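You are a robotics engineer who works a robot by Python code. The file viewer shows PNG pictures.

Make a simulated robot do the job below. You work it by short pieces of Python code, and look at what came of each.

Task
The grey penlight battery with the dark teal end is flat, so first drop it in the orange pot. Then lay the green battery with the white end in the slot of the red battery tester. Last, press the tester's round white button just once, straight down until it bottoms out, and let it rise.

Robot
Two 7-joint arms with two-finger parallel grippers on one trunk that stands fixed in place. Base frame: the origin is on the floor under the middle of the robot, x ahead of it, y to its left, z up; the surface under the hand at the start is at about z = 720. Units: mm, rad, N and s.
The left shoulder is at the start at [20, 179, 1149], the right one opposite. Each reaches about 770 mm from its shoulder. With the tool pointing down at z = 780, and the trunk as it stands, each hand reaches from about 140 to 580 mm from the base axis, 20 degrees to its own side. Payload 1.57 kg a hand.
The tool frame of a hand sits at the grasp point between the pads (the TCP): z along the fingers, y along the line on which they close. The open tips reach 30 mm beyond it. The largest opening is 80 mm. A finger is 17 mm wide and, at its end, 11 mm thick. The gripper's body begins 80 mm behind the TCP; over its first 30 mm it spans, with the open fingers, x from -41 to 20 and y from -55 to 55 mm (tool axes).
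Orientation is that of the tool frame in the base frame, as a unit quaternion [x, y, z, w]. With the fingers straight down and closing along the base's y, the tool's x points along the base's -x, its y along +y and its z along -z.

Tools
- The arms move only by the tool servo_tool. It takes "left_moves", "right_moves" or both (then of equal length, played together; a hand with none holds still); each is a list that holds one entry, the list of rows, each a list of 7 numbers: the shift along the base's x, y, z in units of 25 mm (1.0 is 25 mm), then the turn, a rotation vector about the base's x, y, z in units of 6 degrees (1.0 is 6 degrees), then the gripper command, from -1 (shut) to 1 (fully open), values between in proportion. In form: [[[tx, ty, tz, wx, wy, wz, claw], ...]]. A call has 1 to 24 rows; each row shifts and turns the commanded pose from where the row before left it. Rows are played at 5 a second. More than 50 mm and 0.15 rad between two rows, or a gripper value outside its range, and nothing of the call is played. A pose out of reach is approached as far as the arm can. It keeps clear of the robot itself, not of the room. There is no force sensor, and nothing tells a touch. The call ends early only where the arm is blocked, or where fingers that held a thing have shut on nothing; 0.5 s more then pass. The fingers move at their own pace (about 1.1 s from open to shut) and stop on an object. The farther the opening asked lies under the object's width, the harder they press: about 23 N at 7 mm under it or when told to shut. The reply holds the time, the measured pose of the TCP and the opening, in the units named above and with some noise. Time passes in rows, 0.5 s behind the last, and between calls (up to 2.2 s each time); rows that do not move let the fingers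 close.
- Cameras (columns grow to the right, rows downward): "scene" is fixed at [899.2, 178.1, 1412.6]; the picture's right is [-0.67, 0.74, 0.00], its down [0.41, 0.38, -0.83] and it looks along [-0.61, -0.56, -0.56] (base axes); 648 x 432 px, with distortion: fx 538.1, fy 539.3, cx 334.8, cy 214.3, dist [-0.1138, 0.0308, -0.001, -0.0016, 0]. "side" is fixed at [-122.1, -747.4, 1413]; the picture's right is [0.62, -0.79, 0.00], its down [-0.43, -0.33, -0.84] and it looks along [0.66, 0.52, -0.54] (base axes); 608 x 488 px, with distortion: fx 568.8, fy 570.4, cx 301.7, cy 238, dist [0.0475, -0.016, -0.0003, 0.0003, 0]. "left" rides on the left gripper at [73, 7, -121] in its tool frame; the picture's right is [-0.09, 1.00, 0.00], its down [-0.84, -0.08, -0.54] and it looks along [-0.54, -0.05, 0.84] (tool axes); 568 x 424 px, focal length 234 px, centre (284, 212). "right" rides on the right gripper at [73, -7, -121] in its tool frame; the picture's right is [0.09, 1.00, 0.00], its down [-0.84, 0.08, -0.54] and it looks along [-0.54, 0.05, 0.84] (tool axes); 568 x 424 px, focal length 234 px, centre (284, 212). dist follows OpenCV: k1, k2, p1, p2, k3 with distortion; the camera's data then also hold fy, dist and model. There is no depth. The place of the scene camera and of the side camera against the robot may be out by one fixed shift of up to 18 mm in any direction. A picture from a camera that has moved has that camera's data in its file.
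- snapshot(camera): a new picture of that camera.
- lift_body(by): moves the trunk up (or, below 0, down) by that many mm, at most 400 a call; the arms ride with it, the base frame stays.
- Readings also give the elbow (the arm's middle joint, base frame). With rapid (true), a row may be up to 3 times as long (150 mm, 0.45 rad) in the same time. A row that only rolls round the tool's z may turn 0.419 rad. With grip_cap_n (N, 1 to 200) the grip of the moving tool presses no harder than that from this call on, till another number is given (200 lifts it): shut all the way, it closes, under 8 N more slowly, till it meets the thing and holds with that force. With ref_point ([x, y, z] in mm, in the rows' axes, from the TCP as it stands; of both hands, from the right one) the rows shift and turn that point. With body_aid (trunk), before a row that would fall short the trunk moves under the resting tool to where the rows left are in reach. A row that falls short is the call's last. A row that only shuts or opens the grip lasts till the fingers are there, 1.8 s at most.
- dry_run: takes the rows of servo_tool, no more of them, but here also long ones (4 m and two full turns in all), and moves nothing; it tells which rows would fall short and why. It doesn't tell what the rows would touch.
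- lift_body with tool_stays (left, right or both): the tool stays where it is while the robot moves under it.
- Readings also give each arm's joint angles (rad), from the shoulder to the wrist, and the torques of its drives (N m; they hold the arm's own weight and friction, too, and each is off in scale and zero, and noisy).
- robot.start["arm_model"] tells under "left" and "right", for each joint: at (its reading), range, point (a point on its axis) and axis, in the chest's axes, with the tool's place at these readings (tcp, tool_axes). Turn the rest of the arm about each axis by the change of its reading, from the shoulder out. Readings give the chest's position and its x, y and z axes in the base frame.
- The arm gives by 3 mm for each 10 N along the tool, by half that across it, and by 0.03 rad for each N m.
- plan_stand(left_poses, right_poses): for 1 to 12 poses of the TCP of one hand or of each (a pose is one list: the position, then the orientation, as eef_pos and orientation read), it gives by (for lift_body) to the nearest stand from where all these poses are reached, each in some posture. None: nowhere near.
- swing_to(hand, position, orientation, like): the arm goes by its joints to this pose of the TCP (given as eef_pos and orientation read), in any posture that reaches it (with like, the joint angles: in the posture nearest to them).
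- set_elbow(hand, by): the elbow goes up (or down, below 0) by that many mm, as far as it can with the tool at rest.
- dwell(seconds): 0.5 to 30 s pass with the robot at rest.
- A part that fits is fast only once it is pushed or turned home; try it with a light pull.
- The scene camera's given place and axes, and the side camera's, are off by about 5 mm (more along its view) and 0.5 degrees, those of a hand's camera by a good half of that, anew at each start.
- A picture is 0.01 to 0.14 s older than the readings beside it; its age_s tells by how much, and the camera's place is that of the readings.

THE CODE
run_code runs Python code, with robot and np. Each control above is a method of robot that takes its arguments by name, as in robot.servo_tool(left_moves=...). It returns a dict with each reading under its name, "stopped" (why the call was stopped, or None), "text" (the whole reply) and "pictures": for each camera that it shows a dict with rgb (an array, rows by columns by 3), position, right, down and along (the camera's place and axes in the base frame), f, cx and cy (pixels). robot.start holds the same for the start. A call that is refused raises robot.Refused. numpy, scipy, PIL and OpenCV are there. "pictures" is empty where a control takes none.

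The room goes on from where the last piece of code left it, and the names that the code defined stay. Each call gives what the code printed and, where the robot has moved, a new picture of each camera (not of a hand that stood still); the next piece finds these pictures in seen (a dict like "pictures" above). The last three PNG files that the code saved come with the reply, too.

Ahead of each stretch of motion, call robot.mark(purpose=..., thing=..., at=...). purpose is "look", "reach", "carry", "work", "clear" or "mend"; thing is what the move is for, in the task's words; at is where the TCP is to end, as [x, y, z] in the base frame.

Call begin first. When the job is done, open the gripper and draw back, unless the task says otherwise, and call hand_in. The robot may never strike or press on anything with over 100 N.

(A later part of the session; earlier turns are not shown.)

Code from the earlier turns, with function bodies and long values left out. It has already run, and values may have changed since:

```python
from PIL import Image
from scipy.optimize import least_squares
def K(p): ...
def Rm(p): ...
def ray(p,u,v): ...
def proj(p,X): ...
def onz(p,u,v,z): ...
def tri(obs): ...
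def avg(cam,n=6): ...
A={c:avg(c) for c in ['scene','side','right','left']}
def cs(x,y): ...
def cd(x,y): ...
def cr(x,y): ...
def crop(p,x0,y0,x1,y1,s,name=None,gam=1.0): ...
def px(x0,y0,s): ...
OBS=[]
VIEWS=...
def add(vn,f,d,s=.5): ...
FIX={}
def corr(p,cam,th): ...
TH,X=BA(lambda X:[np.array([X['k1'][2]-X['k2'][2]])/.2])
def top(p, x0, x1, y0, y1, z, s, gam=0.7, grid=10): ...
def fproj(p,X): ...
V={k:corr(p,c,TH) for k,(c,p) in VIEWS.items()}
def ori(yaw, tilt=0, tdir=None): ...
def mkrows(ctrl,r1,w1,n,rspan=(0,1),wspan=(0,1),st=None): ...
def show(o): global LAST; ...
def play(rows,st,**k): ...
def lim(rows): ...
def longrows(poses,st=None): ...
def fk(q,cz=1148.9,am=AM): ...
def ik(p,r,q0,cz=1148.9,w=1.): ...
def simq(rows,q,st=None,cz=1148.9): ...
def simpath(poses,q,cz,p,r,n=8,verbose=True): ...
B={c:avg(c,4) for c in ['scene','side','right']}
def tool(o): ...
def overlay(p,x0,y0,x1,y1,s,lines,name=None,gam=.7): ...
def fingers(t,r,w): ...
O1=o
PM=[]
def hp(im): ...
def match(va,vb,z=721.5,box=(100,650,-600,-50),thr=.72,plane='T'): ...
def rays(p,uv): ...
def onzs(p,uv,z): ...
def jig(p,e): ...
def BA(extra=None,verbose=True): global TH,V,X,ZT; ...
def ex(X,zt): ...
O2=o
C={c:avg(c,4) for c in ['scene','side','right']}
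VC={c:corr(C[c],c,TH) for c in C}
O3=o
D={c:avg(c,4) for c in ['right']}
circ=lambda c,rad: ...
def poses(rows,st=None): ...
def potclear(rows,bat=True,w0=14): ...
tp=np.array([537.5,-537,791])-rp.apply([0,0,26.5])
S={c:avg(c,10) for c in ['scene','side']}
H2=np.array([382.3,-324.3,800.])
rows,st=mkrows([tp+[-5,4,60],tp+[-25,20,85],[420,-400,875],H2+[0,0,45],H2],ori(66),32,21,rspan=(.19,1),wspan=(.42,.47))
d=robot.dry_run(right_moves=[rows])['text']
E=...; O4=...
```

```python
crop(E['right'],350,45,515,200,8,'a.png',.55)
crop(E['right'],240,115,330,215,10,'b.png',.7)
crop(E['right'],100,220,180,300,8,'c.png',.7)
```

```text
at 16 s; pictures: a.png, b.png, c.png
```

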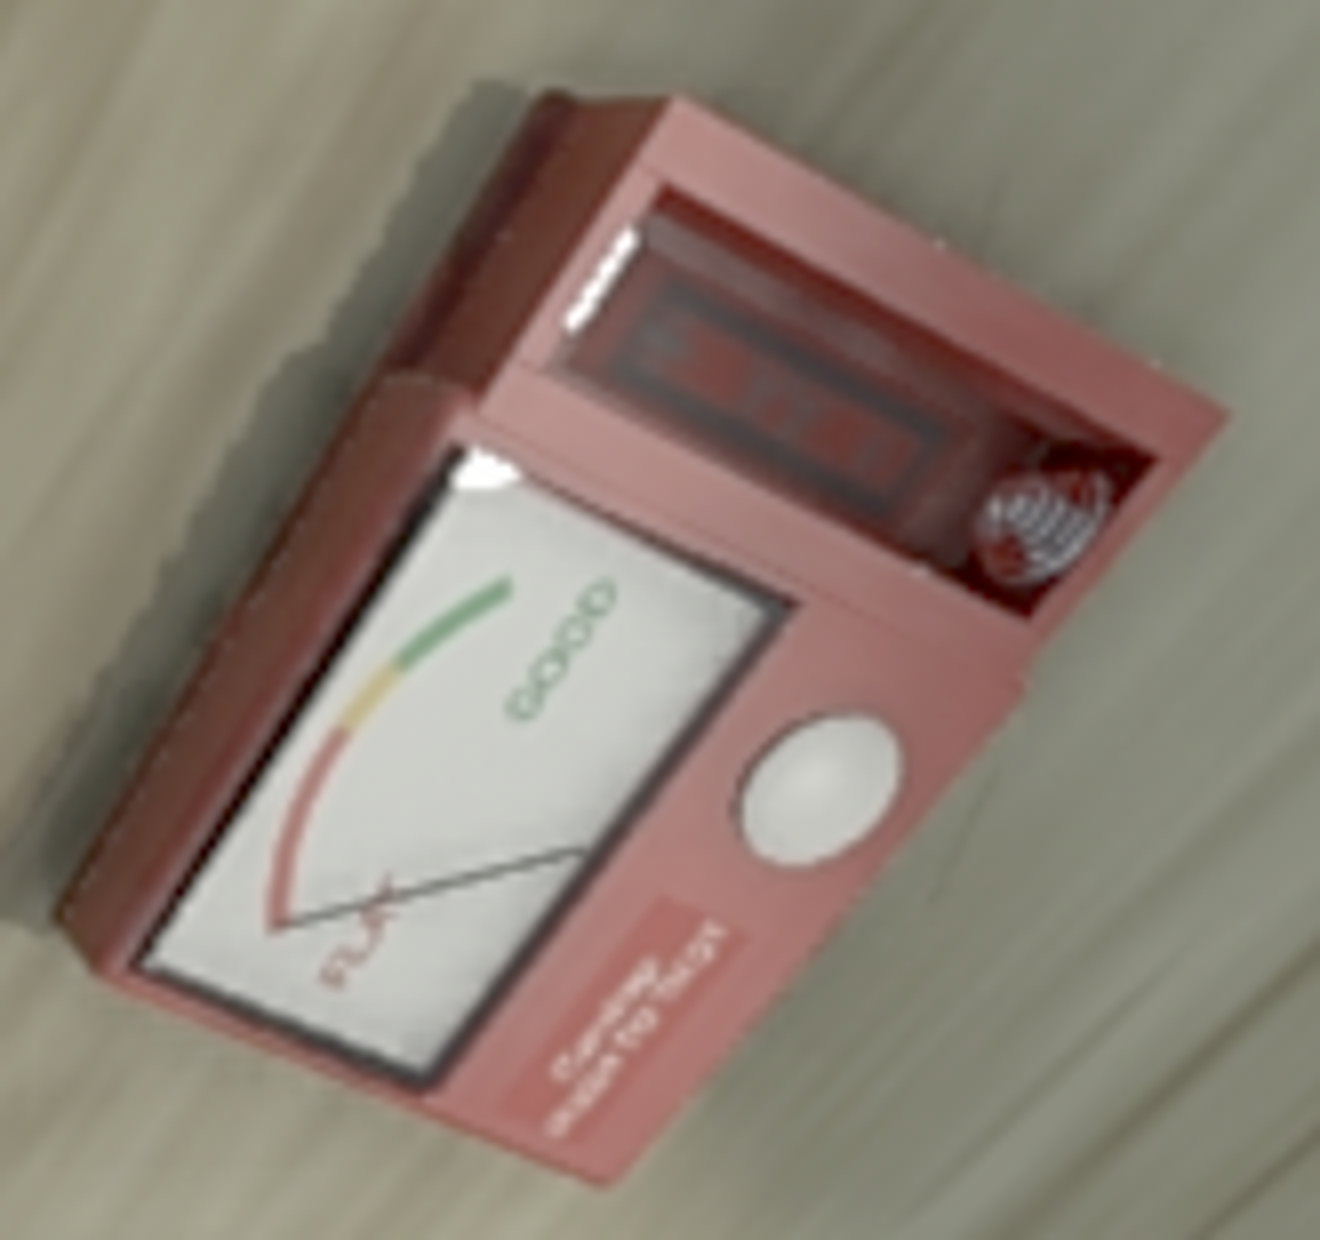

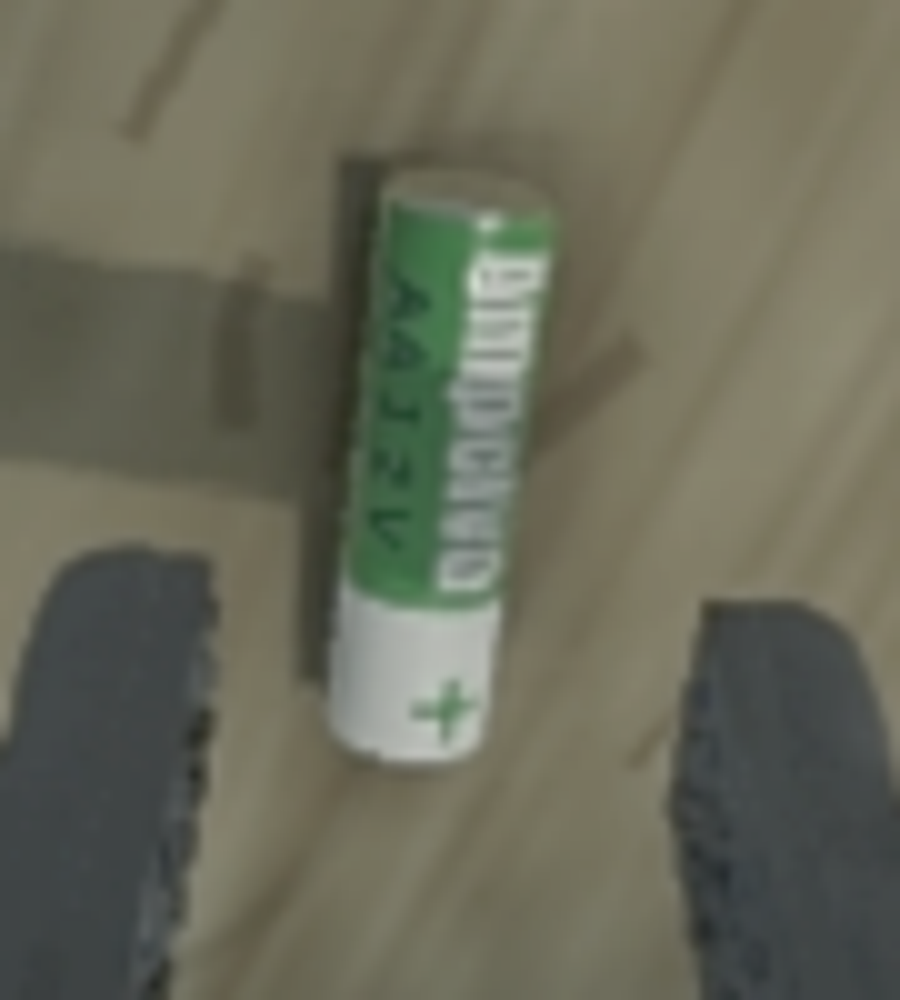

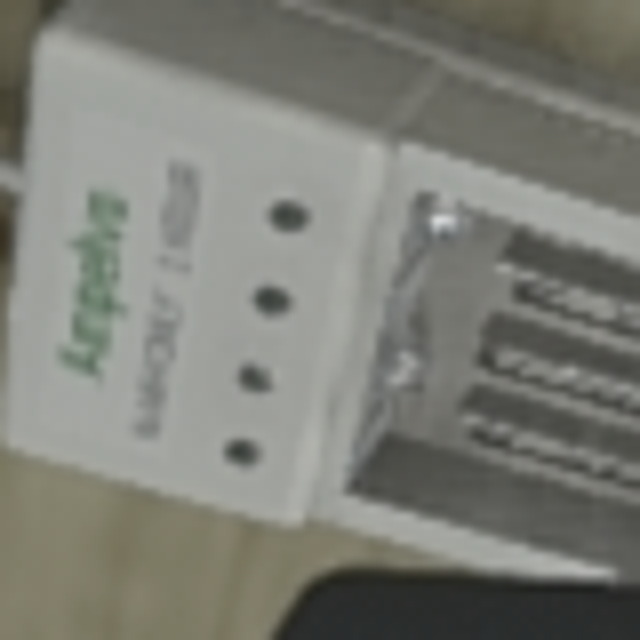

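```python
VIEWS['right3']=('right',E['right'])
add('right3',px(350,45,8),{'button':(820,788),'dial1':(470,450),'dial2':(768,607),'dial3':(420,1072),'dial4':(147,962),'corner':(606,1192),'s1':(666,183),'s2':(1160,457),'s3':(1030,620),'s4':(549,372),'o1':(678,95),'o2':(1230,411),'arcG':(510,585),'arcR':(277,932)},.45)
add('right3',px(100,220,8),{'led1':(288,216),'led4':(242,453)},.3)
add('side0',px(195,370,10),{'s1':(538,478),'s2':(162,537),'s3':(153,465),'s4':(530,408),'o1':(572,510),'o2':(135,582),'arcG':(462,330),'arcR':(440,146)},.7)
add('right0',px(285,88,10),{'s1':(108,365),'s2':(362,115),'s3':(412,182),'s4':(163,425),'o1':(63,348),'o2':(350,62),'arcG':(259,458),'arcR':(383,603)},.7)
add('right3',px(240,115,10),{'plus':(446,712)},.3)
add('right1',px(150,20,4),{'plus':(244,395)},.3)
uv=fproj(VC['right'],[350+265/7,-225-580/7,718.83+7.2])[0]; OBS.append(('right2','plus',*uv,.3))
for a_ in ['right0','right1','right2','side0','scene0']: match(a_,'right3',ZT)
def ex2(X,zt):
    z=np.array([X[k][2] for k in ['s1','s2','s3','s4','o1','o2']]); d=np.array([X[k][2] for k in ['dial1','dial2','dial3','dial4','arcG','arcR']])
    return ex(X,zt)+[(z-z.mean())/.1,(d-d.mean())/.1]
BA(ex2)
Image.fromarray(top(V['right3'],205,330,-375,-250,X['s1'][2],8,.55)).save('a.png')
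Image.fromarray(np.hstack([top(V[k],355,410,-360,-290,ZT+7.1,10,.7,5) for k in ['right1','right2','right3']])).save('b.png')
```

```text
right0 right3 1
right1 right3 2
right2 right3 0
side0 right3 1
scene0 right3 2
cost 71.17350810085938 331 table 719.364261873542 0.7137937252755537
[[-0.84  0.09  2.67  0.12  0.07  0.26]
 [ 0.03  0.25 -0.06  0.31 -0.04  0.03]
 [-1.58 -0.31  0.34 -0.04 -0.23 -0.11]
 [ 0.86  0.65  2.17  0.09 -0.22  0.  ]] [ -0.57 -10.31  -6.01] [[ 0.13  0.07 -0.02  0.07 -0.02 -0.01]
 [-0.11 -0.21  0.02 -0.03  0.05 -0.01]
 [ 0.36 -0.27  0.14  0.06  0.02  0.03]
 [-1.51 -0.45 -0.14 -0.17 -0.07 -0.01]]
arcG [ 279.31 -329.61  739.85] [0.53 0.49 0.76] 
arcR [ 303.03 -302.56  739.86] [0.53 0.53 0.76] 
button [ 252.08 -300.97  741.04] [0.53 0.51 0.88] 
corner [ 270.58 -258.92  737.81] [0.55 0.6  0.94] 
dial1 [ 282.33 -342.33  739.86] [0.49 0.46 0.76] 
dial2 [ 256.97 -319.83  739.87] [0.51 0.48 0.76] 
dial3 [ 290.14 -281.82  739.86] [0.51 0.52 0.76] 
dial4 [ 316.06 -303.89  739.87] [0.5  0.49 0.76] 
fa [ 414.52 -292.69  784.67] [0.31 0.35 0.58] [-0.8  -1.31 -0.04]
fb [ 428.23 -298.69  784.64] [0.33 0.36 0.59] [-0.82 -1.3  -0.04]
fc [ 447.83 -216.59  784.48] [0.36 0.31 0.59] [ 0.42  1.51 -0.04]
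fd [ 461.54 -222.59  784.45] [0.4  0.31 0.59] [ 0.4   1.52 -0.04]
green [ 382.3  -323.16  728.72] [0.66 0.7  1.32] 
grey [ 439.02 -254.75  727.04] [0.78 0.69 1.39] 
k1 [ 331.81 -445.71  719.37] [0.5  0.54 0.72] 
k2 [ 599.74 -445.35  719.37] [0.89 0.77 0.72] 
l+ [ 395.97  -15.31 1182.02] [0.92 0.82 0.8 ] [-0.23  0.49  0.02]
l- [ 395.96 -106.61 1182.22] [0.91 0.82 0.8 ] [-0.24  0.19  0.22]
led1 [ 544.44 -295.85  747.13] [0.6  0.4  0.82] 
led4 [ 577.41 -262.85  747.11] [0.66 0.44 0.81] 
o1 [ 264.57 -364.33  738.9 ] [0.51 0.47 0.81] 
o2 [ 217.81 -323.8   738.88] [0.59 0.54 0.81] 
plus [ 387.48 -304.43  732.9 ] [0.38 0.34 0.83] 
pot [ 533.47 -533.    808.2 ] [0.94 0.8  1.  ] 
r+ [ 250.35 -333.81 1008.83] [0.96 0.94 0.9 ] [-0.25  0.39 -0.07]
r- [ 250.34 -424.77 1008.48] [0.83 0.83 0.84] [-0.26  0.43 -0.42]
s1 [ 265.48 -358.04  738.91] [0.51 0.48 0.81] 
s2 [ 223.44 -321.77  738.91] [0.57 0.54 0.81] 
s3 [ 232.96 -310.45  738.9 ] [0.56 0.56 0.81] 
s4 [ 275.08 -346.59  738.89] [0.51 0.48 0.81] 
t+ [ 456.48 -215.51  784.79] [0.66 0.67 0.71] [-0.    0.56  0.3 ]
t- [ 419.99 -299.    785.03] [0.72 0.74 0.76] [0.02 0.42 0.32]
at 16 s; pictures: a.png, b.png
```

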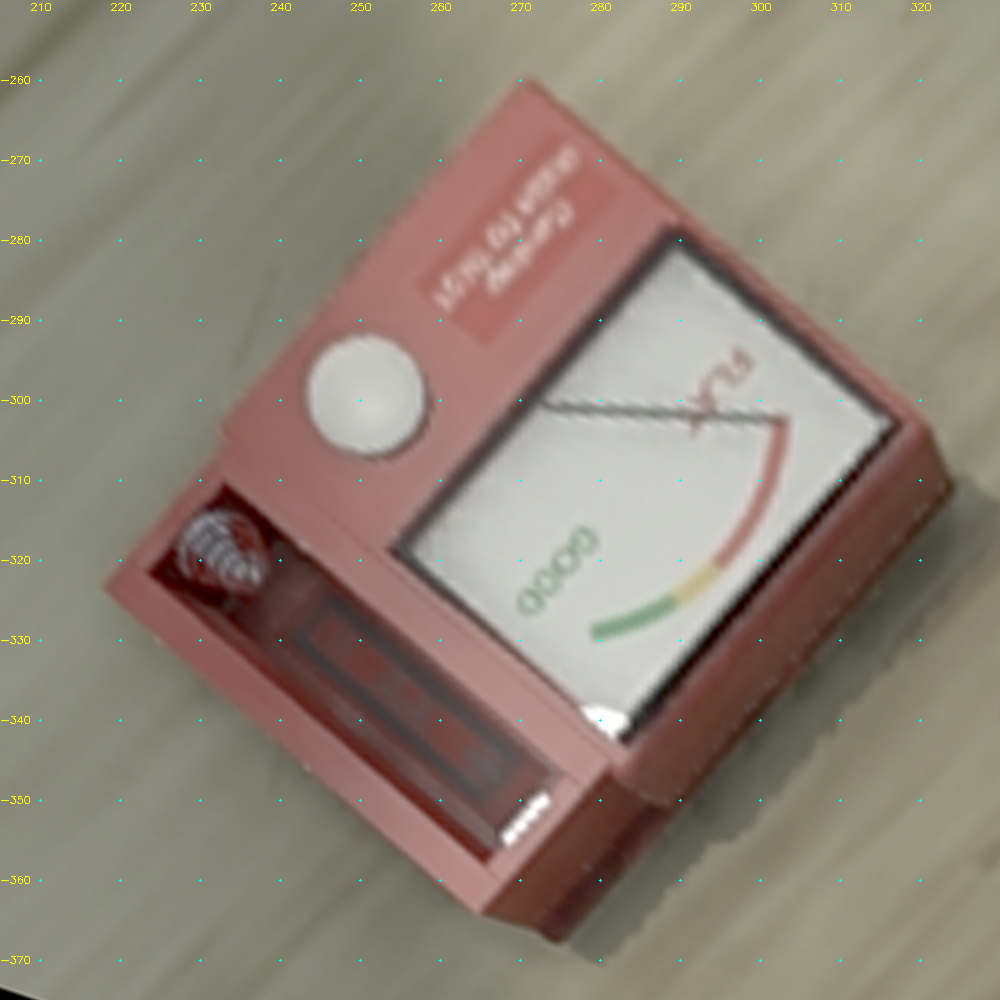

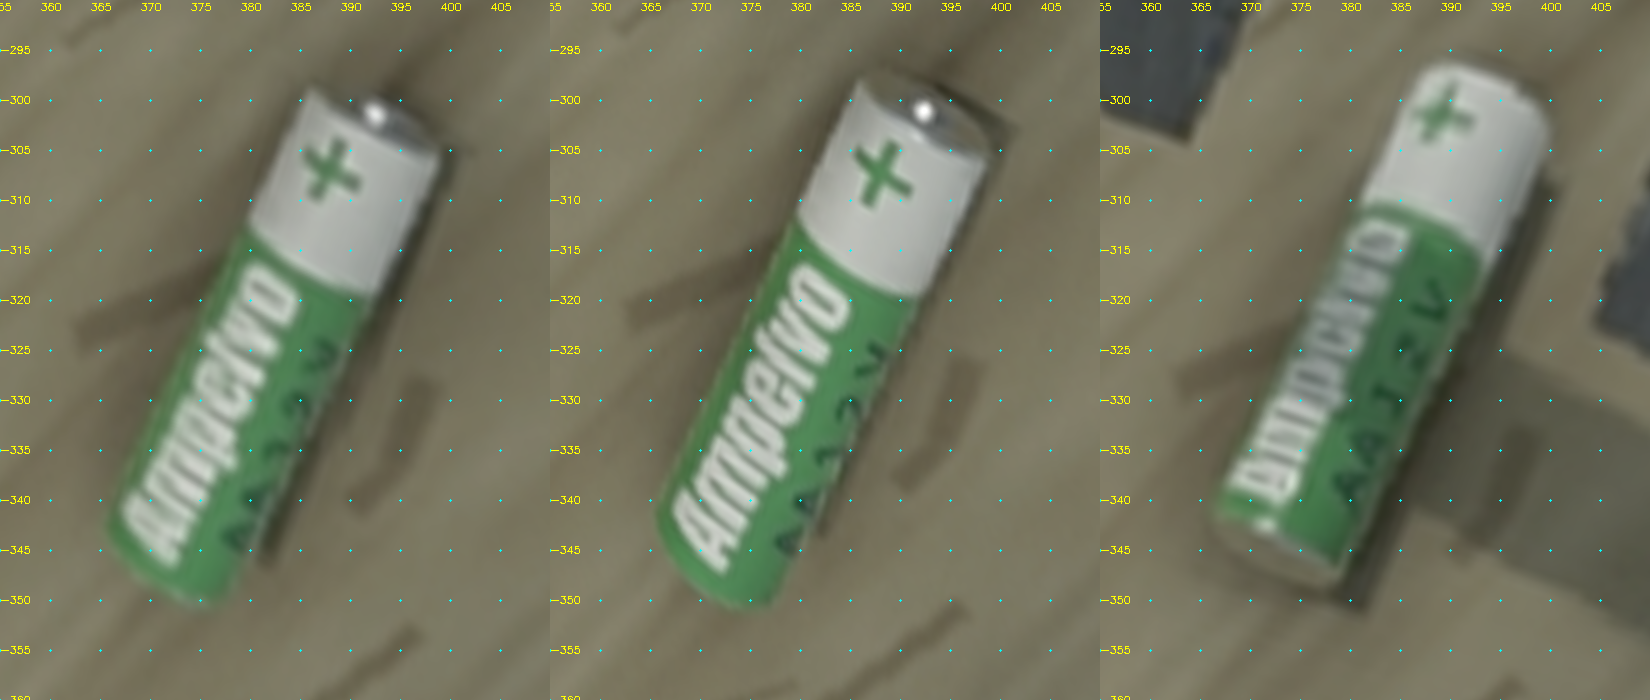

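```python
import inspect
JS=[.8,.8,.5,.1,.1,.1]
def BA(extra=None,verbose=True):
    global TH,X,V,ZT
    names=sorted({o[1] for o in OBS}); hv=[k for k in VIEWS if k.startswith('right')]; nb=28+6*len(hv)
    X0=[FIX[n][0] if n in FIX else tri([(VIEWS[o[0]][1],o[2],o[3]) for o in OBS if o[1]==n])[0] for n in names]
    G={k:[o for o in OBS if o[0]==k] for k in VIEWS}; G={k:([names.index(o[1]) for o in g],np.array([o[2:] for o in g])) for k,g in G.items() if g}
    GP={}
    for a,ua,b,ub,pl in PM: GP.setdefault((a,b),[]).append(np.r_[ua,ub])
    GP={k:np.array(v) for k,v in GP.items()}
    def views(x):
        V={k:corr(p,c,x[:27]) for k,(c,p) in VIEWS.items()}
        for i,k in enumerate(hv): V[k]=jig(V[k],x[28+6*i:34+6*i])
        return V
    js=np.concatenate([np.array(JS)*(.1 if k=='right1' else 1) for k in hv])
    def res(x):
        XX=x[nb:].reshape(-1,3);X=dict(zip(names,XX));V=views(x)
        r=[((fproj(V[k],XX[i])-a[:,:2])/a[:,2:]).ravel() for k,(i,a) in G.items()]
        r+=[(onzs(V[a],m[:,:2],x[27])-onzs(V[b],m[:,2:],x[27]))[:,:2].ravel()/.7 for (a,b),m in GP.items()]
        r+=[(X[n]-FIX[n][0])/FIX[n][1] for n in names if n in FIX]
        r.append(x[:27]/np.array([3,3,5,.35,.35,.35]*2+[1.7,1.7,2.5,.2,.2,.2]*2+[8,8,8]))
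        r.append(x[28:nb]/js)
        r.append(np.array([X['k1'][2]-x[27],X['k2'][2]-x[27]])/.1)
        if extra: r+=extra(X,x[27])
        return np.concatenate(r)
    s=least_squares(res,np.r_[TH,720,np.zeros(6*len(hv)),np.ravel(X0)])
    s=least_squares(res,s.x,loss='soft_l1',f_scale=2)
    sd=np.sqrt(np.diag(np.linalg.inv(s.jac.T@s.jac)))
    X=dict(zip(names,s.x[nb:].reshape(-1,3)));TH=s.x[:27];V=views(s.x);ZT=s.x[27]
    print('cost',s.cost,len(s.fun)-len(s.x),'table',ZT,sd[27]);print(s.x[:24].reshape(4,6),s.x[24:27],s.x[28:nb].reshape(-1,6))
    if verbose:
        for n,d in zip(names,sd[nb:].reshape(-1,3)):
            if n not in FIX: print(n,X[n],d)
BA(ex2)
def slotframe():
    c=np.mean([X[k] for k in ['s1','s2','s3','s4']],0); u=X['s1']+X['s4']-X['s2']-X['s3']+X['o1']-X['o2']; u[2]=0; u/=np.linalg.norm(u)
    return c,np.array([u,[-u[1],u[0],0],[0,0,1]])
SC,SM=slotframe(); print(SC,np.degrees(np.arctan2(SM[0,1],SM[0,0])))
for k in ['s1','s2','s3','s4','o1','o2','button','dial1','dial2']: print(k,SM@(X[k]-SC))
def rect(p,c,M,x0,x1,y0,y1,z,s,gam=.5,grid=5):
    q=dict(p); q['position']=M@(p['position']-c); q['right'],q['down'],q['along']=Rm(p)@M.T
    return top(q,x0,x1,y0,y1,z,s,gam,grid)
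Image.fromarray(np.vstack([rect(V[k],SC,SM,-36,36,-11,11,-7,16) for k in ['right3','right0','side0']])).save('a.png')
Image.fromarray(np.vstack([rect(V[k],SC,SM,-36,36,-11,11,-14,16) for k in ['right3','right0']])).save('b.png')
print(SM@(V['right3']['position']-SC))
```

```text
cost 40.90842699693455 331 table 719.0755775779339 0.7891786985306224
[[-0.77  0.16  2.66  0.14  0.09  0.23]
 [ 0.13  0.2  -0.33  0.34 -0.07  0.04]
 [-1.79 -0.28  0.79 -0.03 -0.04 -0.08]
 [ 0.59  0.73  2.13  0.1  -0.19  0.03]] [ -0.54 -10.7   -5.66] [[ 0.02  0.61  0.01  0.05 -0.07  0.01]
 [ 0.   -0.02  0.   -0.    0.   -0.  ]
 [ 0.71 -0.5   0.3   0.04  0.01  0.02]
 [-3.   -1.66 -0.43 -0.06 -0.05 -0.02]]
arcG [ 279.26 -330.61  739.71] [0.57 0.52 0.83]
arcR [ 302.9  -303.65  739.71] [0.56 0.54 0.83]
button [ 252.14 -301.96  740.75] [0.58 0.53 0.94]
corner [ 270.59 -259.93  737.47] [0.58 0.6  0.98]
dial1 [ 282.27 -343.29  739.71] [0.54 0.5  0.83]
dial2 [ 257.04 -320.82  739.72] [0.57 0.51 0.83]
dial3 [ 290.12 -282.9   739.72] [0.54 0.52 0.83]
dial4 [ 315.92 -304.94  739.73] [0.54 0.5  0.83]
green [ 382.49 -323.99  728.36] [0.69 0.71 1.37]
grey [ 439.23 -255.56  726.68] [0.82 0.68 1.43]
k1 [ 331.84 -446.76  719.08] [0.57 0.59 0.79]
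k2 [ 600.   -446.42  719.09] [0.96 0.83 0.8 ]
led1 [ 544.72 -296.7   746.69] [0.69 0.42 0.87]
led4 [ 577.74 -263.69  746.82] [0.75 0.45 0.87]
o1 [ 264.53 -365.18  738.68] [0.58 0.53 0.87]
o2 [ 218.08 -324.75  738.66] [0.65 0.58 0.87]
plus [ 387.7  -305.41  732.48] [0.44 0.33 0.89]
pot [ 533.68 -534.03  808.08] [1.   0.88 1.03]
s1 [ 265.44 -358.91  738.69] [0.57 0.53 0.87]
s2 [ 223.69 -322.73  738.69] [0.63 0.58 0.87]
s3 [ 233.16 -311.46  738.68] [0.62 0.59 0.87]
s4 [ 275.   -347.51  738.68] [0.56 0.53 0.88]
[ 249.32 -335.15  738.69] -40.90519390502894
s1 [27.74 -7.41  0.  ]
s2 [-27.51  -7.39   0.01]
s3 [-27.73   7.32  -0.  ]
s4 [27.5   7.48 -0.01]
o1 [ 31.16 -12.73  -0.01]
o2 [-30.42 -12.59  -0.02]
button [-19.61  26.93   2.07]
dial1 [30.23 15.43  1.03]
dial2 [-3.56 15.89  1.04]
[121.26  25.94 182.48]
at 16 s; pictures: a.png, b.png
```

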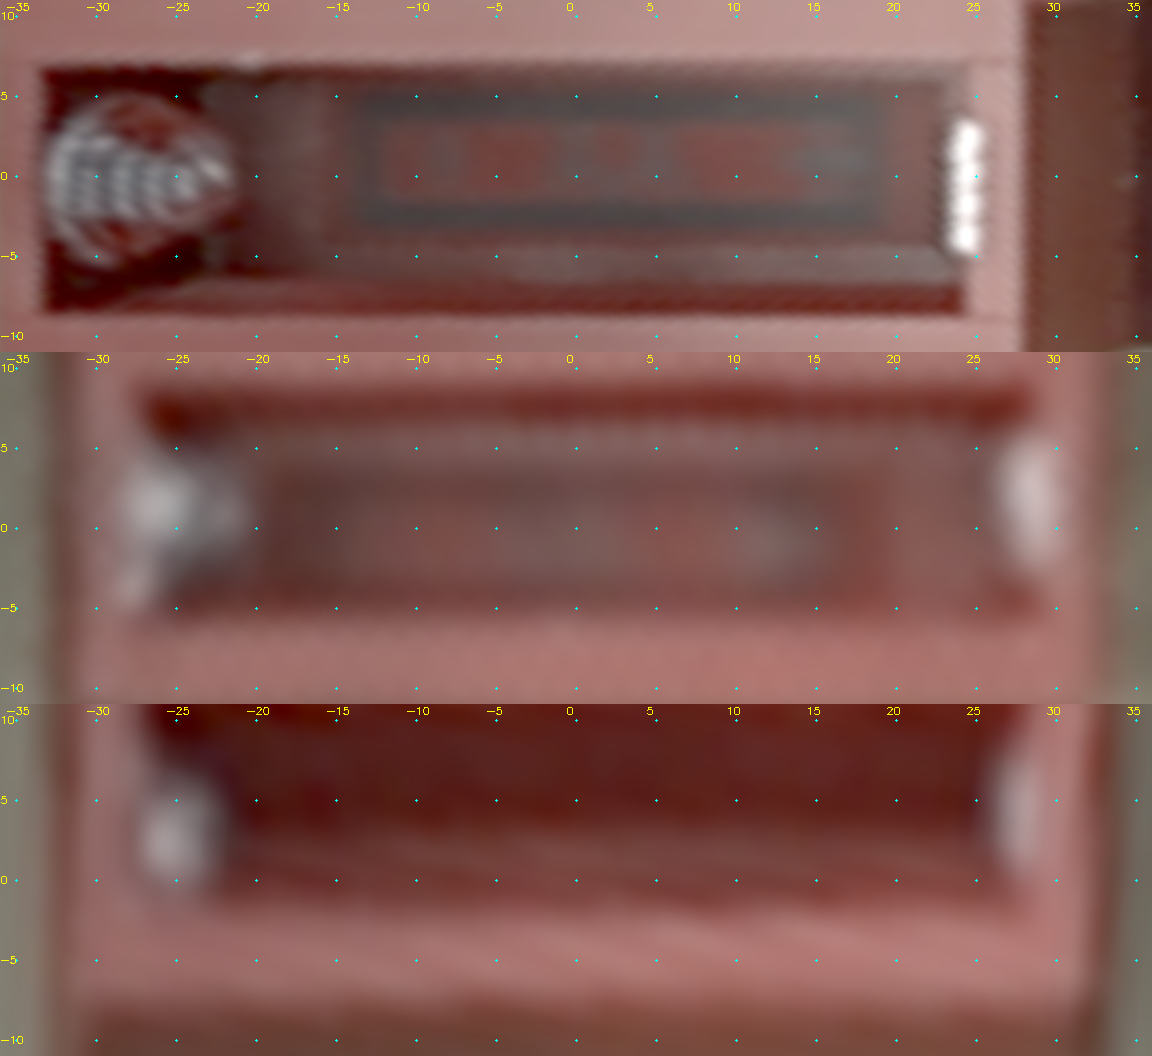

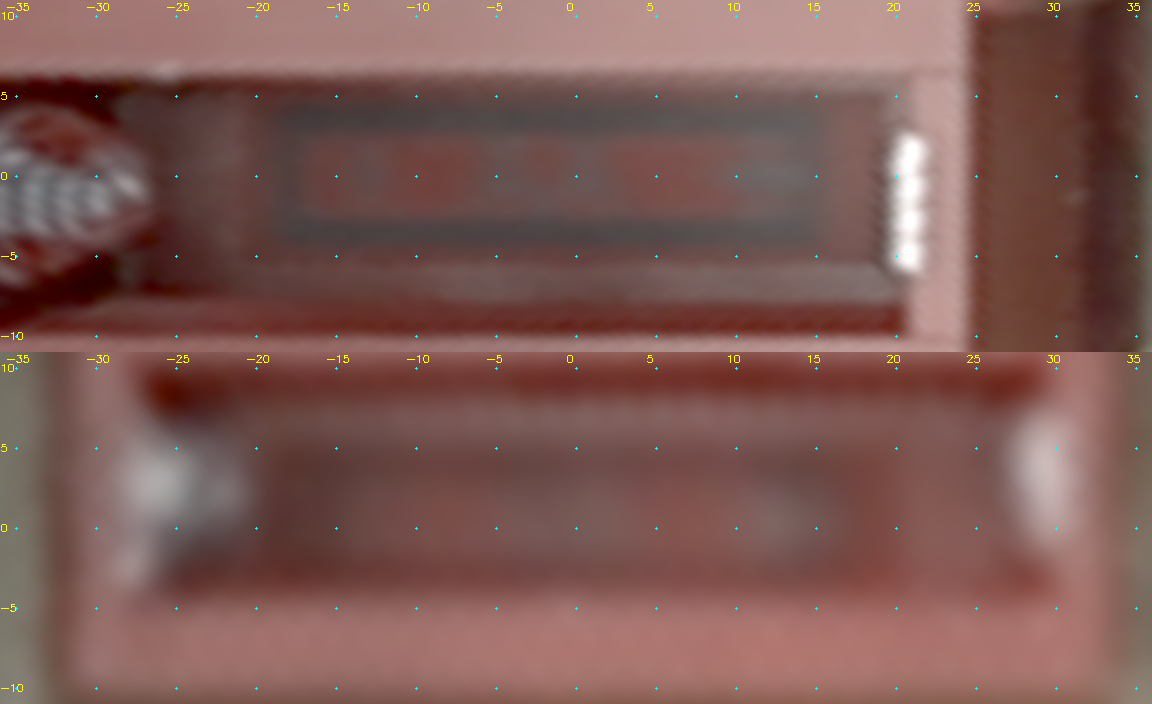

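```python
def cyl(p,c,u,L=49.2,rad=7.1,col=(255,0,255)):
    u=np.array(u,float);u/=np.linalg.norm(u); c=np.array(c,float)
    v=np.cross(u,p['position']-c);v/=np.linalg.norm(v);w=np.cross(u,v); a=np.linspace(0,2*np.pi,40)
    ring=lambda s,rr:c+u*s+rr*(np.outer(np.cos(a),v)+np.outer(np.sin(a),w))
    return [(ring(-L/2,rad),col),(ring(L/2,rad),col),(ring(L/2+1,2.7),col)]+[([c-u*L/2+s*rad*v,c+u*L/2+s*rad*v],col) for s in(-1,1)]
hd=lambda d:np.array([np.cos(np.radians(d)),np.sin(np.radians(d)),0])
gc=np.array([382.6,-324.0,ZT+7.1])
ims=[]
for k in ['right1','right2','right3']:
    u,v=fproj(V[k],gc)[0].astype(int); hw=55 if k=='right2' else 37 if k=='right1' else 20
    ims.append(overlay(V[k],u-hw,v-40,u+hw,v+40,8,cyl(V[k],gc,hd(66))))
Image.fromarray(np.hstack(ims)).save('a.png')
def torep(k,Xw):
    # fitted world point -> frame of the robot's readings at that view
    p0=corr(VIEWS[k][1],'right',TH); return p0['position']+Rm(p0).T@(Rm(V[k])@(Xw-V[k]['position']))
print(torep('right3',gc),torep('right3',gc+hd(66)*100)-torep('right3',gc),torep('right2',X['grey']*[1,1,0]+[0,0,ZT+7.1]))
```

```text
[ 385.86 -322.21  726.68] [40.69 91.35  0.12] [ 438.43 -255.01  725.83]
at 16 s; pictures: a.png
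```

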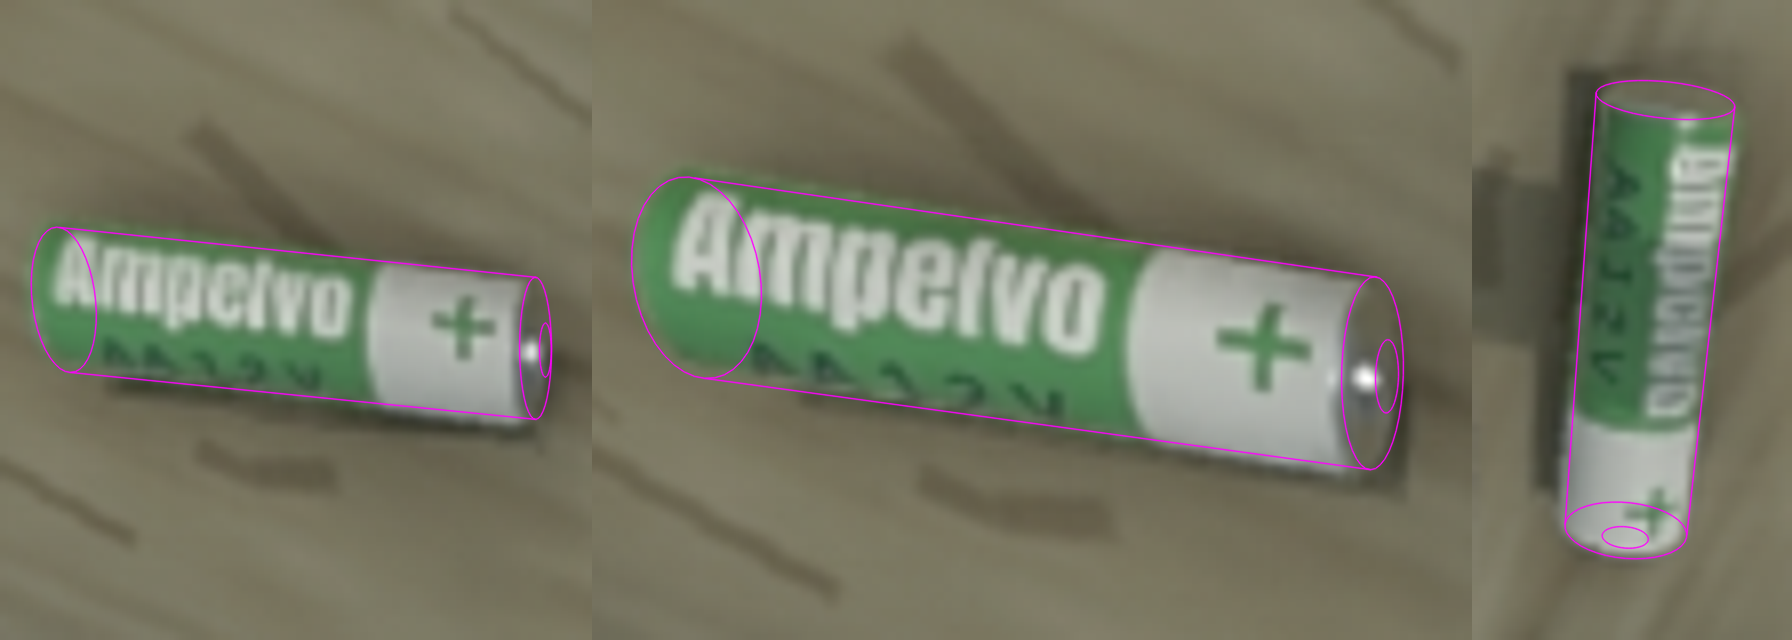

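```python
G2=[390.1,-314.2,753.0]
rows,st=mkrows([[388,-317,785],[390.1,-314.2,772],G2],ori(66),28,6,wspan=(.3,.33))
robot.mark(purpose='reach',thing='green battery with the white end',at=G2)
o=play(rows,st); O5=o
F={c:avg(c,6) for c in ['right']}
t,r=tool(o); pf=corr(F['right'],'right',TH)
overlay(pf,200,100,380,250,6,fingers(t,r,o['right_gripper_width'])+cyl(pf,torep('right3',gc),hd(66)),'a.png')
crop(F['right'],380,30,568,215,7,'b.png',.55)
```

```text
stopped None t 17.2 pos [389.7, -313.9, 752.8] cmd [ 390.1 -314.2  753. ] rot err deg [-0.06  0.1  -0.08] w 28.1
 q [0.824, 1.04, -1.178, 1.574, 1.208, -1.307, -0.642] tau [11.04, 5.19, 5.41, 2.66, -0.14, 0.05, 0.23] elbow [152.2, -416.0, 1044.5] chest [0.1, 0.1, 1150.7]
right [0. 0. 0.]
at 17 s; pictures: scene, right, side, a.png, b.png
```

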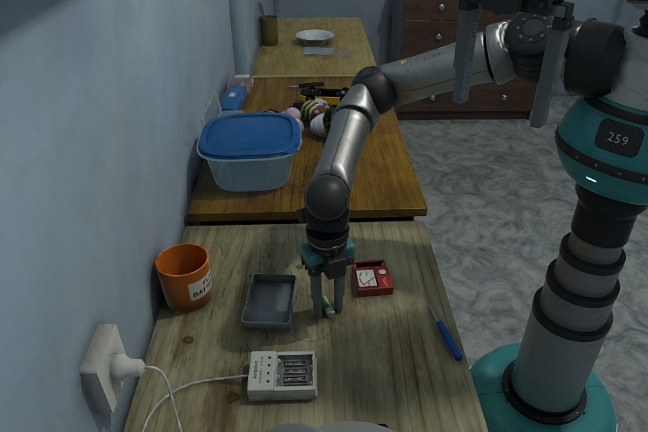

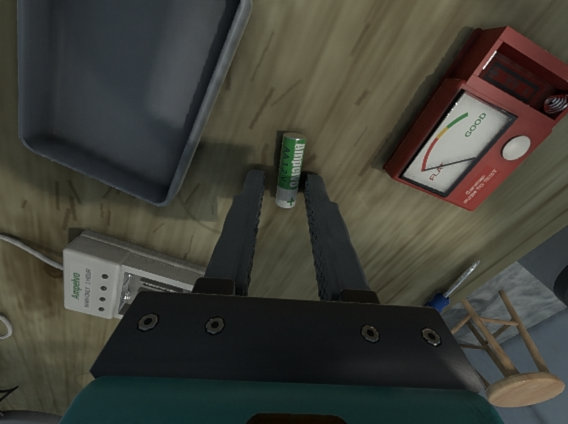

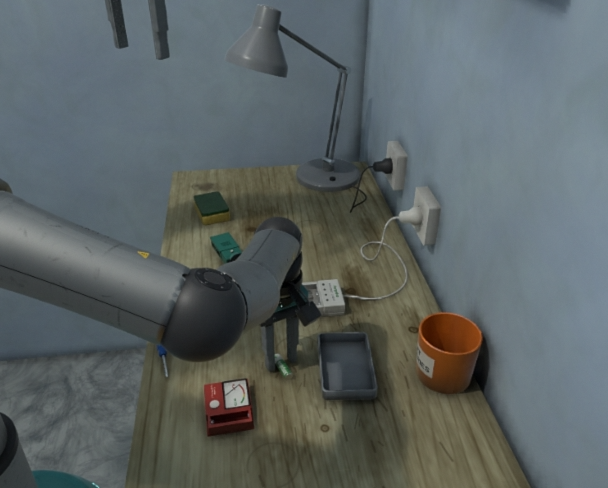

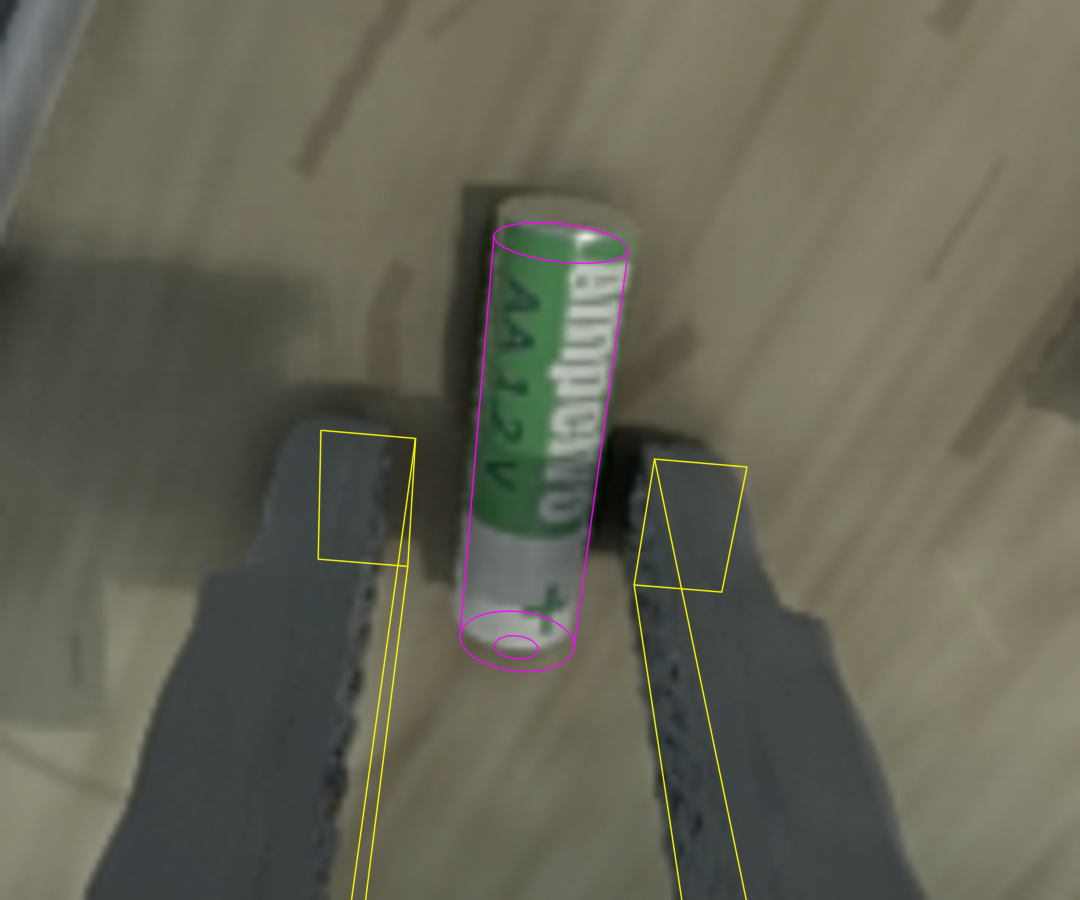

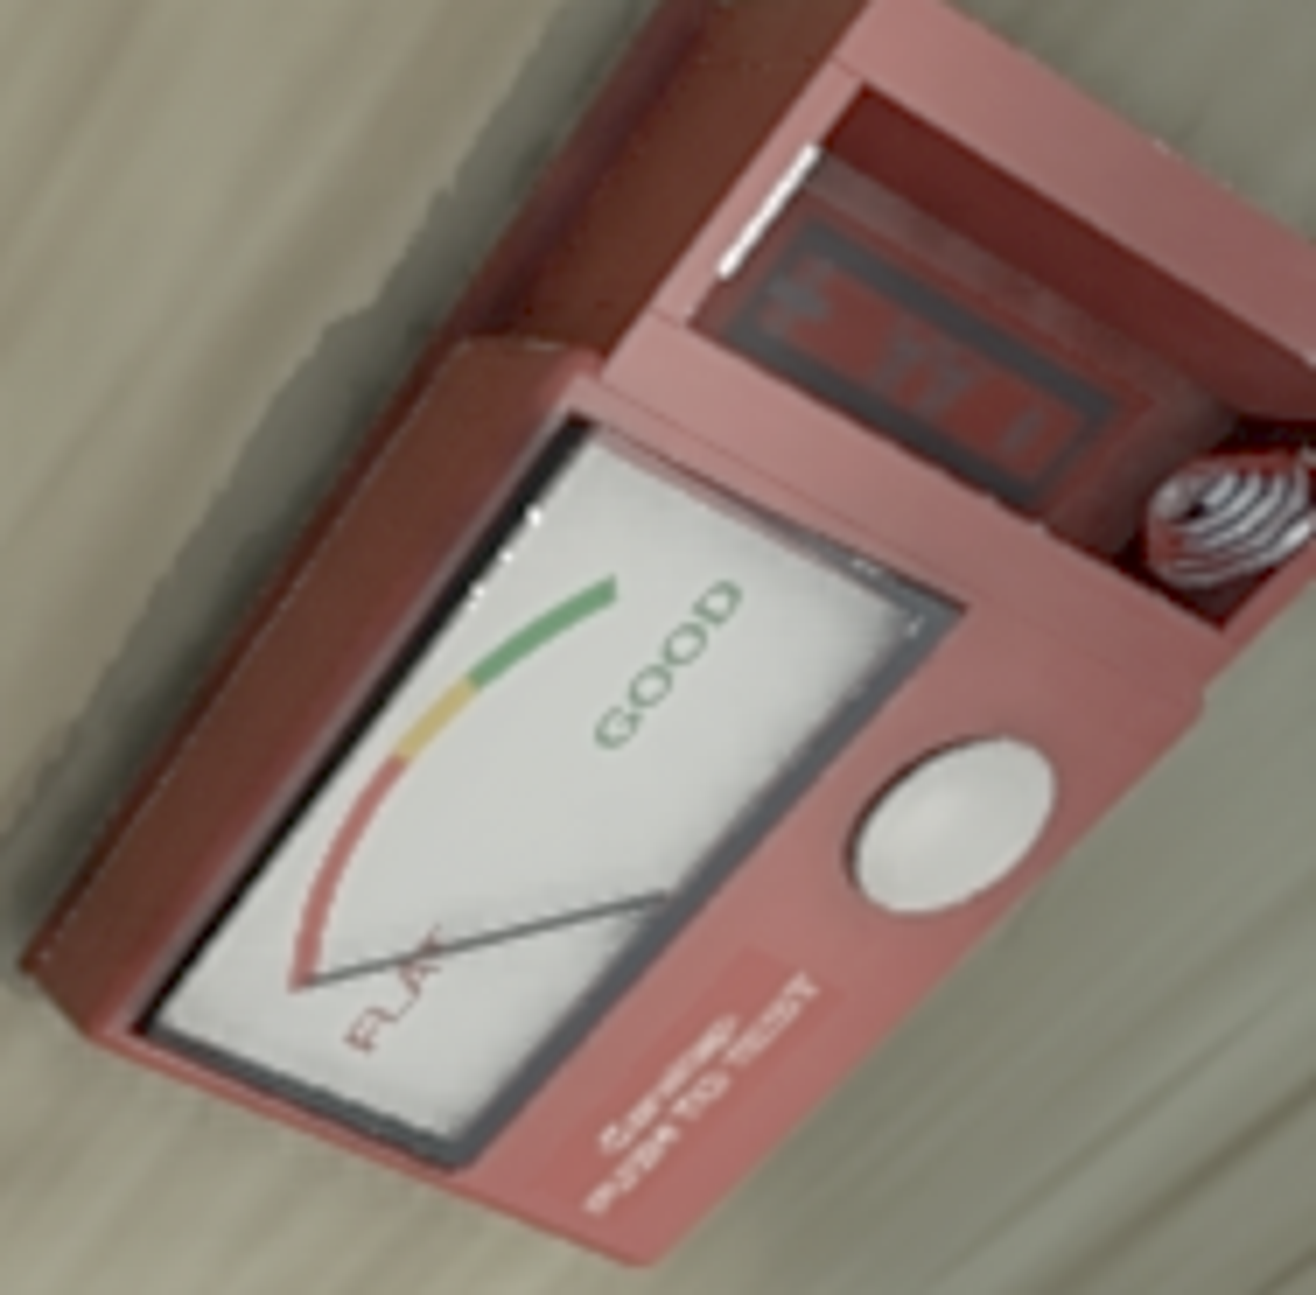

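```python
for oo,p in [(robot.start,A['right']),(O1,B['right']),(O2,C['right']),(O3,D['right']),(O4,E['right']),(O5,F['right']),(O5,seen['right'])]:
    t,r=tool(oo); print(r.inv().apply(p['position']-t),np.round(r.inv().apply(Rm(p)),4).ravel()*100, fproj(corr(p,'right',TH),t+r.apply([0,0,30])))
print(seen['right']['position'],F['right']['position'])
F2=avg('right',6); print(F2['position'])
Image.fromarray(np.hstack([np.array(crop(p,235,120,335,220,6,None,.7)) for p in (C['right'],F['right'],F2)])).save('a.png')
```

```text
[  73.1   -6.2 -121.7] [  9.16  99.58   0.02 -83.78   7.72 -54.04 -53.82   4.93  84.14] [[285.63 184.02]]
[  72.78   -5.55 -122.57] [  9.3   99.57   0.15 -83.58   7.89 -54.33 -54.11   4.92  83.95] [[284.9  182.17]]
[  72.77   -7.13 -119.9 ] [  9.13  99.58  -0.22 -83.77   7.56 -54.09 -53.84   5.12  84.11] [[286.51 184.71]]
[  72.83   -7.26 -119.8 ] [  9.15  99.58  -0.22 -83.76   7.57 -54.11 -53.86   5.13  84.1 ] [[286.67 184.8 ]]
[  72.06   -8.11 -122.3 ] [  9.17  99.58  -0.02 -83.43   7.68 -54.59 -54.36   5.02  83.78] [[288.34 180.98]]
[  75.65   -7.52 -123.08] [  9.27  99.57   0.25 -83.44   7.91 -54.55 -54.33   4.85  83.81] [[287.47 185.08]]
[  75.65   -7.52 -123.08] [  9.27  99.57   0.25 -83.44   7.91 -54.55 -54.33   4.85  83.81] [[287.47 185.08]]
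[ 365.9 -385.9  876. ] [ 365.9 -385.9  876. ]
right [0. 0. 0.]
[ 365.9 -385.9  876. ]
at 17 s; pictures: a.png
```

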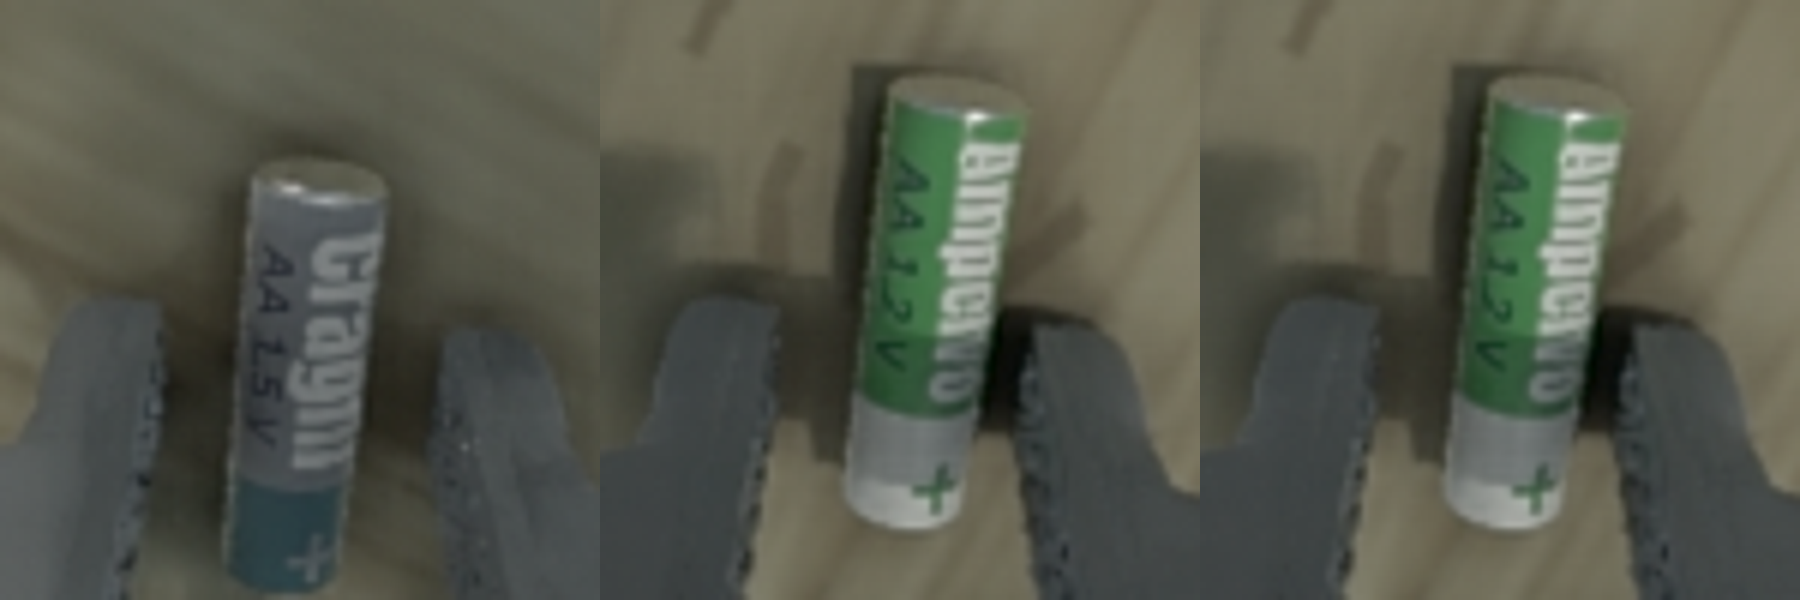

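```python
MP=np.array([73,-7,-121.4]); MR=Rm({'right':[.092,.9958,0],'down':[-.8365,.0773,-.5425],'along':[-.5402,.0499,.84]})
def fromtcp(p,oo):
    t,r=tool(oo); q=dict(p); q['position']=t+r.apply(MP); q['right'],q['down'],q['along']=r.apply(MR); return q
for k,oo,p in [('right0',robot.start,A['right']),('right1',O1,B['right']),('right2',O2,C['right']),('right3',O4,E['right']),('right4',O5,F['right'])]: VIEWS[k]=('right',fromtcp(p,oo))
add('right4',px(380,30,7),{'button':(953,825),'dial2':(922,612),'dial3':(440,1140),'dial4':(158,1022),'corner':(648,1272),'s1':(864,84),'s3':(1222,630),'s4':(684,324),'arcG':(615,587),'arcR':(299,986)},.45)
add('right4',px(200,100,6),{'plus':(544,610)},.3)
match('right3','right4',ZT)
JS=[.3,.3,.3,.06,.06,.06]
BA(ex2)
SC,SM=slotframe(); print(SC,np.degrees(np.arctan2(SM[0,1],SM[0,0])))
for k in ['s1','s2','s3','s4','o1','o2','button','dial1','dial2']: print(k,SM@(X[k]-SC))
gc=np.array([382.6,-324.0,ZT+7.1])+(X['plus']-[387.7,-305.41,0])*[1,1,0]
t,r=tool(O5); print('battery in tool',r.inv().apply(torep('right4',gc)-t))
overlay(V['right4'],200,100,380,250,6,fingers(t,r,28.1)+cyl(V['right4'],gc,hd(66)),'a.png')
Image.fromarray(np.vstack([rect(V[k],SC,SM,-36,36,-11,11,-5.7,16) for k in ['right3','right4','right0']])).save('b.png')
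```

```text
right3 right4 3
cost 64.12234861876016 359 table 719.3433667160198 0.6792566264548071
[[-0.21  0.13  2.72  0.12  0.1   0.3 ]
 [ 0.67  0.21 -0.05  0.3   0.01  0.05]
 [-0.63  0.54 -0.25 -0.05 -0.17 -0.01]
 [ 0.8   0.61  2.08  0.08 -0.24  0.02]] [ -0.53 -10.54  -6.05] [[-0.05  0.19 -0.36 -0.11 -0.04 -0.04]
 [ 0.01 -0.    0.01  0.    0.    0.  ]
 [-0.08 -0.34 -0.13 -0.    0.03  0.02]
 [-0.08 -0.19 -0.32 -0.01 -0.01 -0.03]
 [-0.94 -0.51 -0.02 -0.06 -0.04  0.01]]
arcG [ 279.29 -329.6   739.87] [0.41 0.39 0.71]
arcR [ 302.99 -302.83  739.88] [0.39 0.4  0.71]
button [ 252.02 -301.08  740.98] [0.47 0.44 0.79]
corner [ 270.29 -259.24  738.22] [0.48 0.52 0.83]
dial1 [ 282.18 -342.39  739.88] [0.42 0.42 0.71]
dial2 [ 256.7  -319.96  739.91] [0.44 0.4  0.71]
dial3 [ 290.39 -282.24  739.86] [0.42 0.42 0.71]
dial4 [ 315.49 -303.76  739.92] [0.39 0.38 0.71]
green [ 382.22 -323.17  728.75] [0.61 0.68 1.31]
grey [ 438.86 -254.77  727.05] [0.74 0.67 1.37]
k1 [ 331.86 -445.69  719.34] [0.43 0.5  0.69]
k2 [ 599.77 -445.17  719.35] [0.81 0.75 0.69]
led1 [ 544.12 -295.73  747.11] [0.53 0.37 0.79]
led4 [ 577.07 -262.73  747.08] [0.58 0.42 0.78]
o1 [ 264.38 -364.31  738.77] [0.45 0.44 0.75]
o2 [ 217.79 -323.9   738.76] [0.55 0.51 0.75]
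plus [ 387.61 -304.79  733.5 ] [0.27 0.25 0.73]
pot [ 533.57 -532.9   808.15] [0.88 0.78 0.99]
s1 [ 265.27 -358.06  738.78] [0.42 0.39 0.75]
s2 [ 223.41 -321.87  738.79] [0.53 0.51 0.75]
s3 [ 232.88 -310.37  738.78] [0.49 0.46 0.75]
s4 [ 275.18 -346.65  738.76] [0.42 0.39 0.75]
[ 249.19 -334.24  738.78] -40.805071987739325
s1 [27.75 -7.52  0.01]
s2 [-27.6   -7.48   0.01]
s3 [-27.94   7.41  -0.  ]
s4 [27.78  7.59 -0.02]
o1 [ 31.15 -12.84  -0.  ]
o2 [-30.51 -12.69  -0.02]
button [-19.52  26.95   2.21]
dial1 [30.31 15.39  1.11]
dial2 [-3.65 15.71  1.13]
battery in tool [10.52  1.94 26.29]
at 17 s; pictures: a.png, b.png
```

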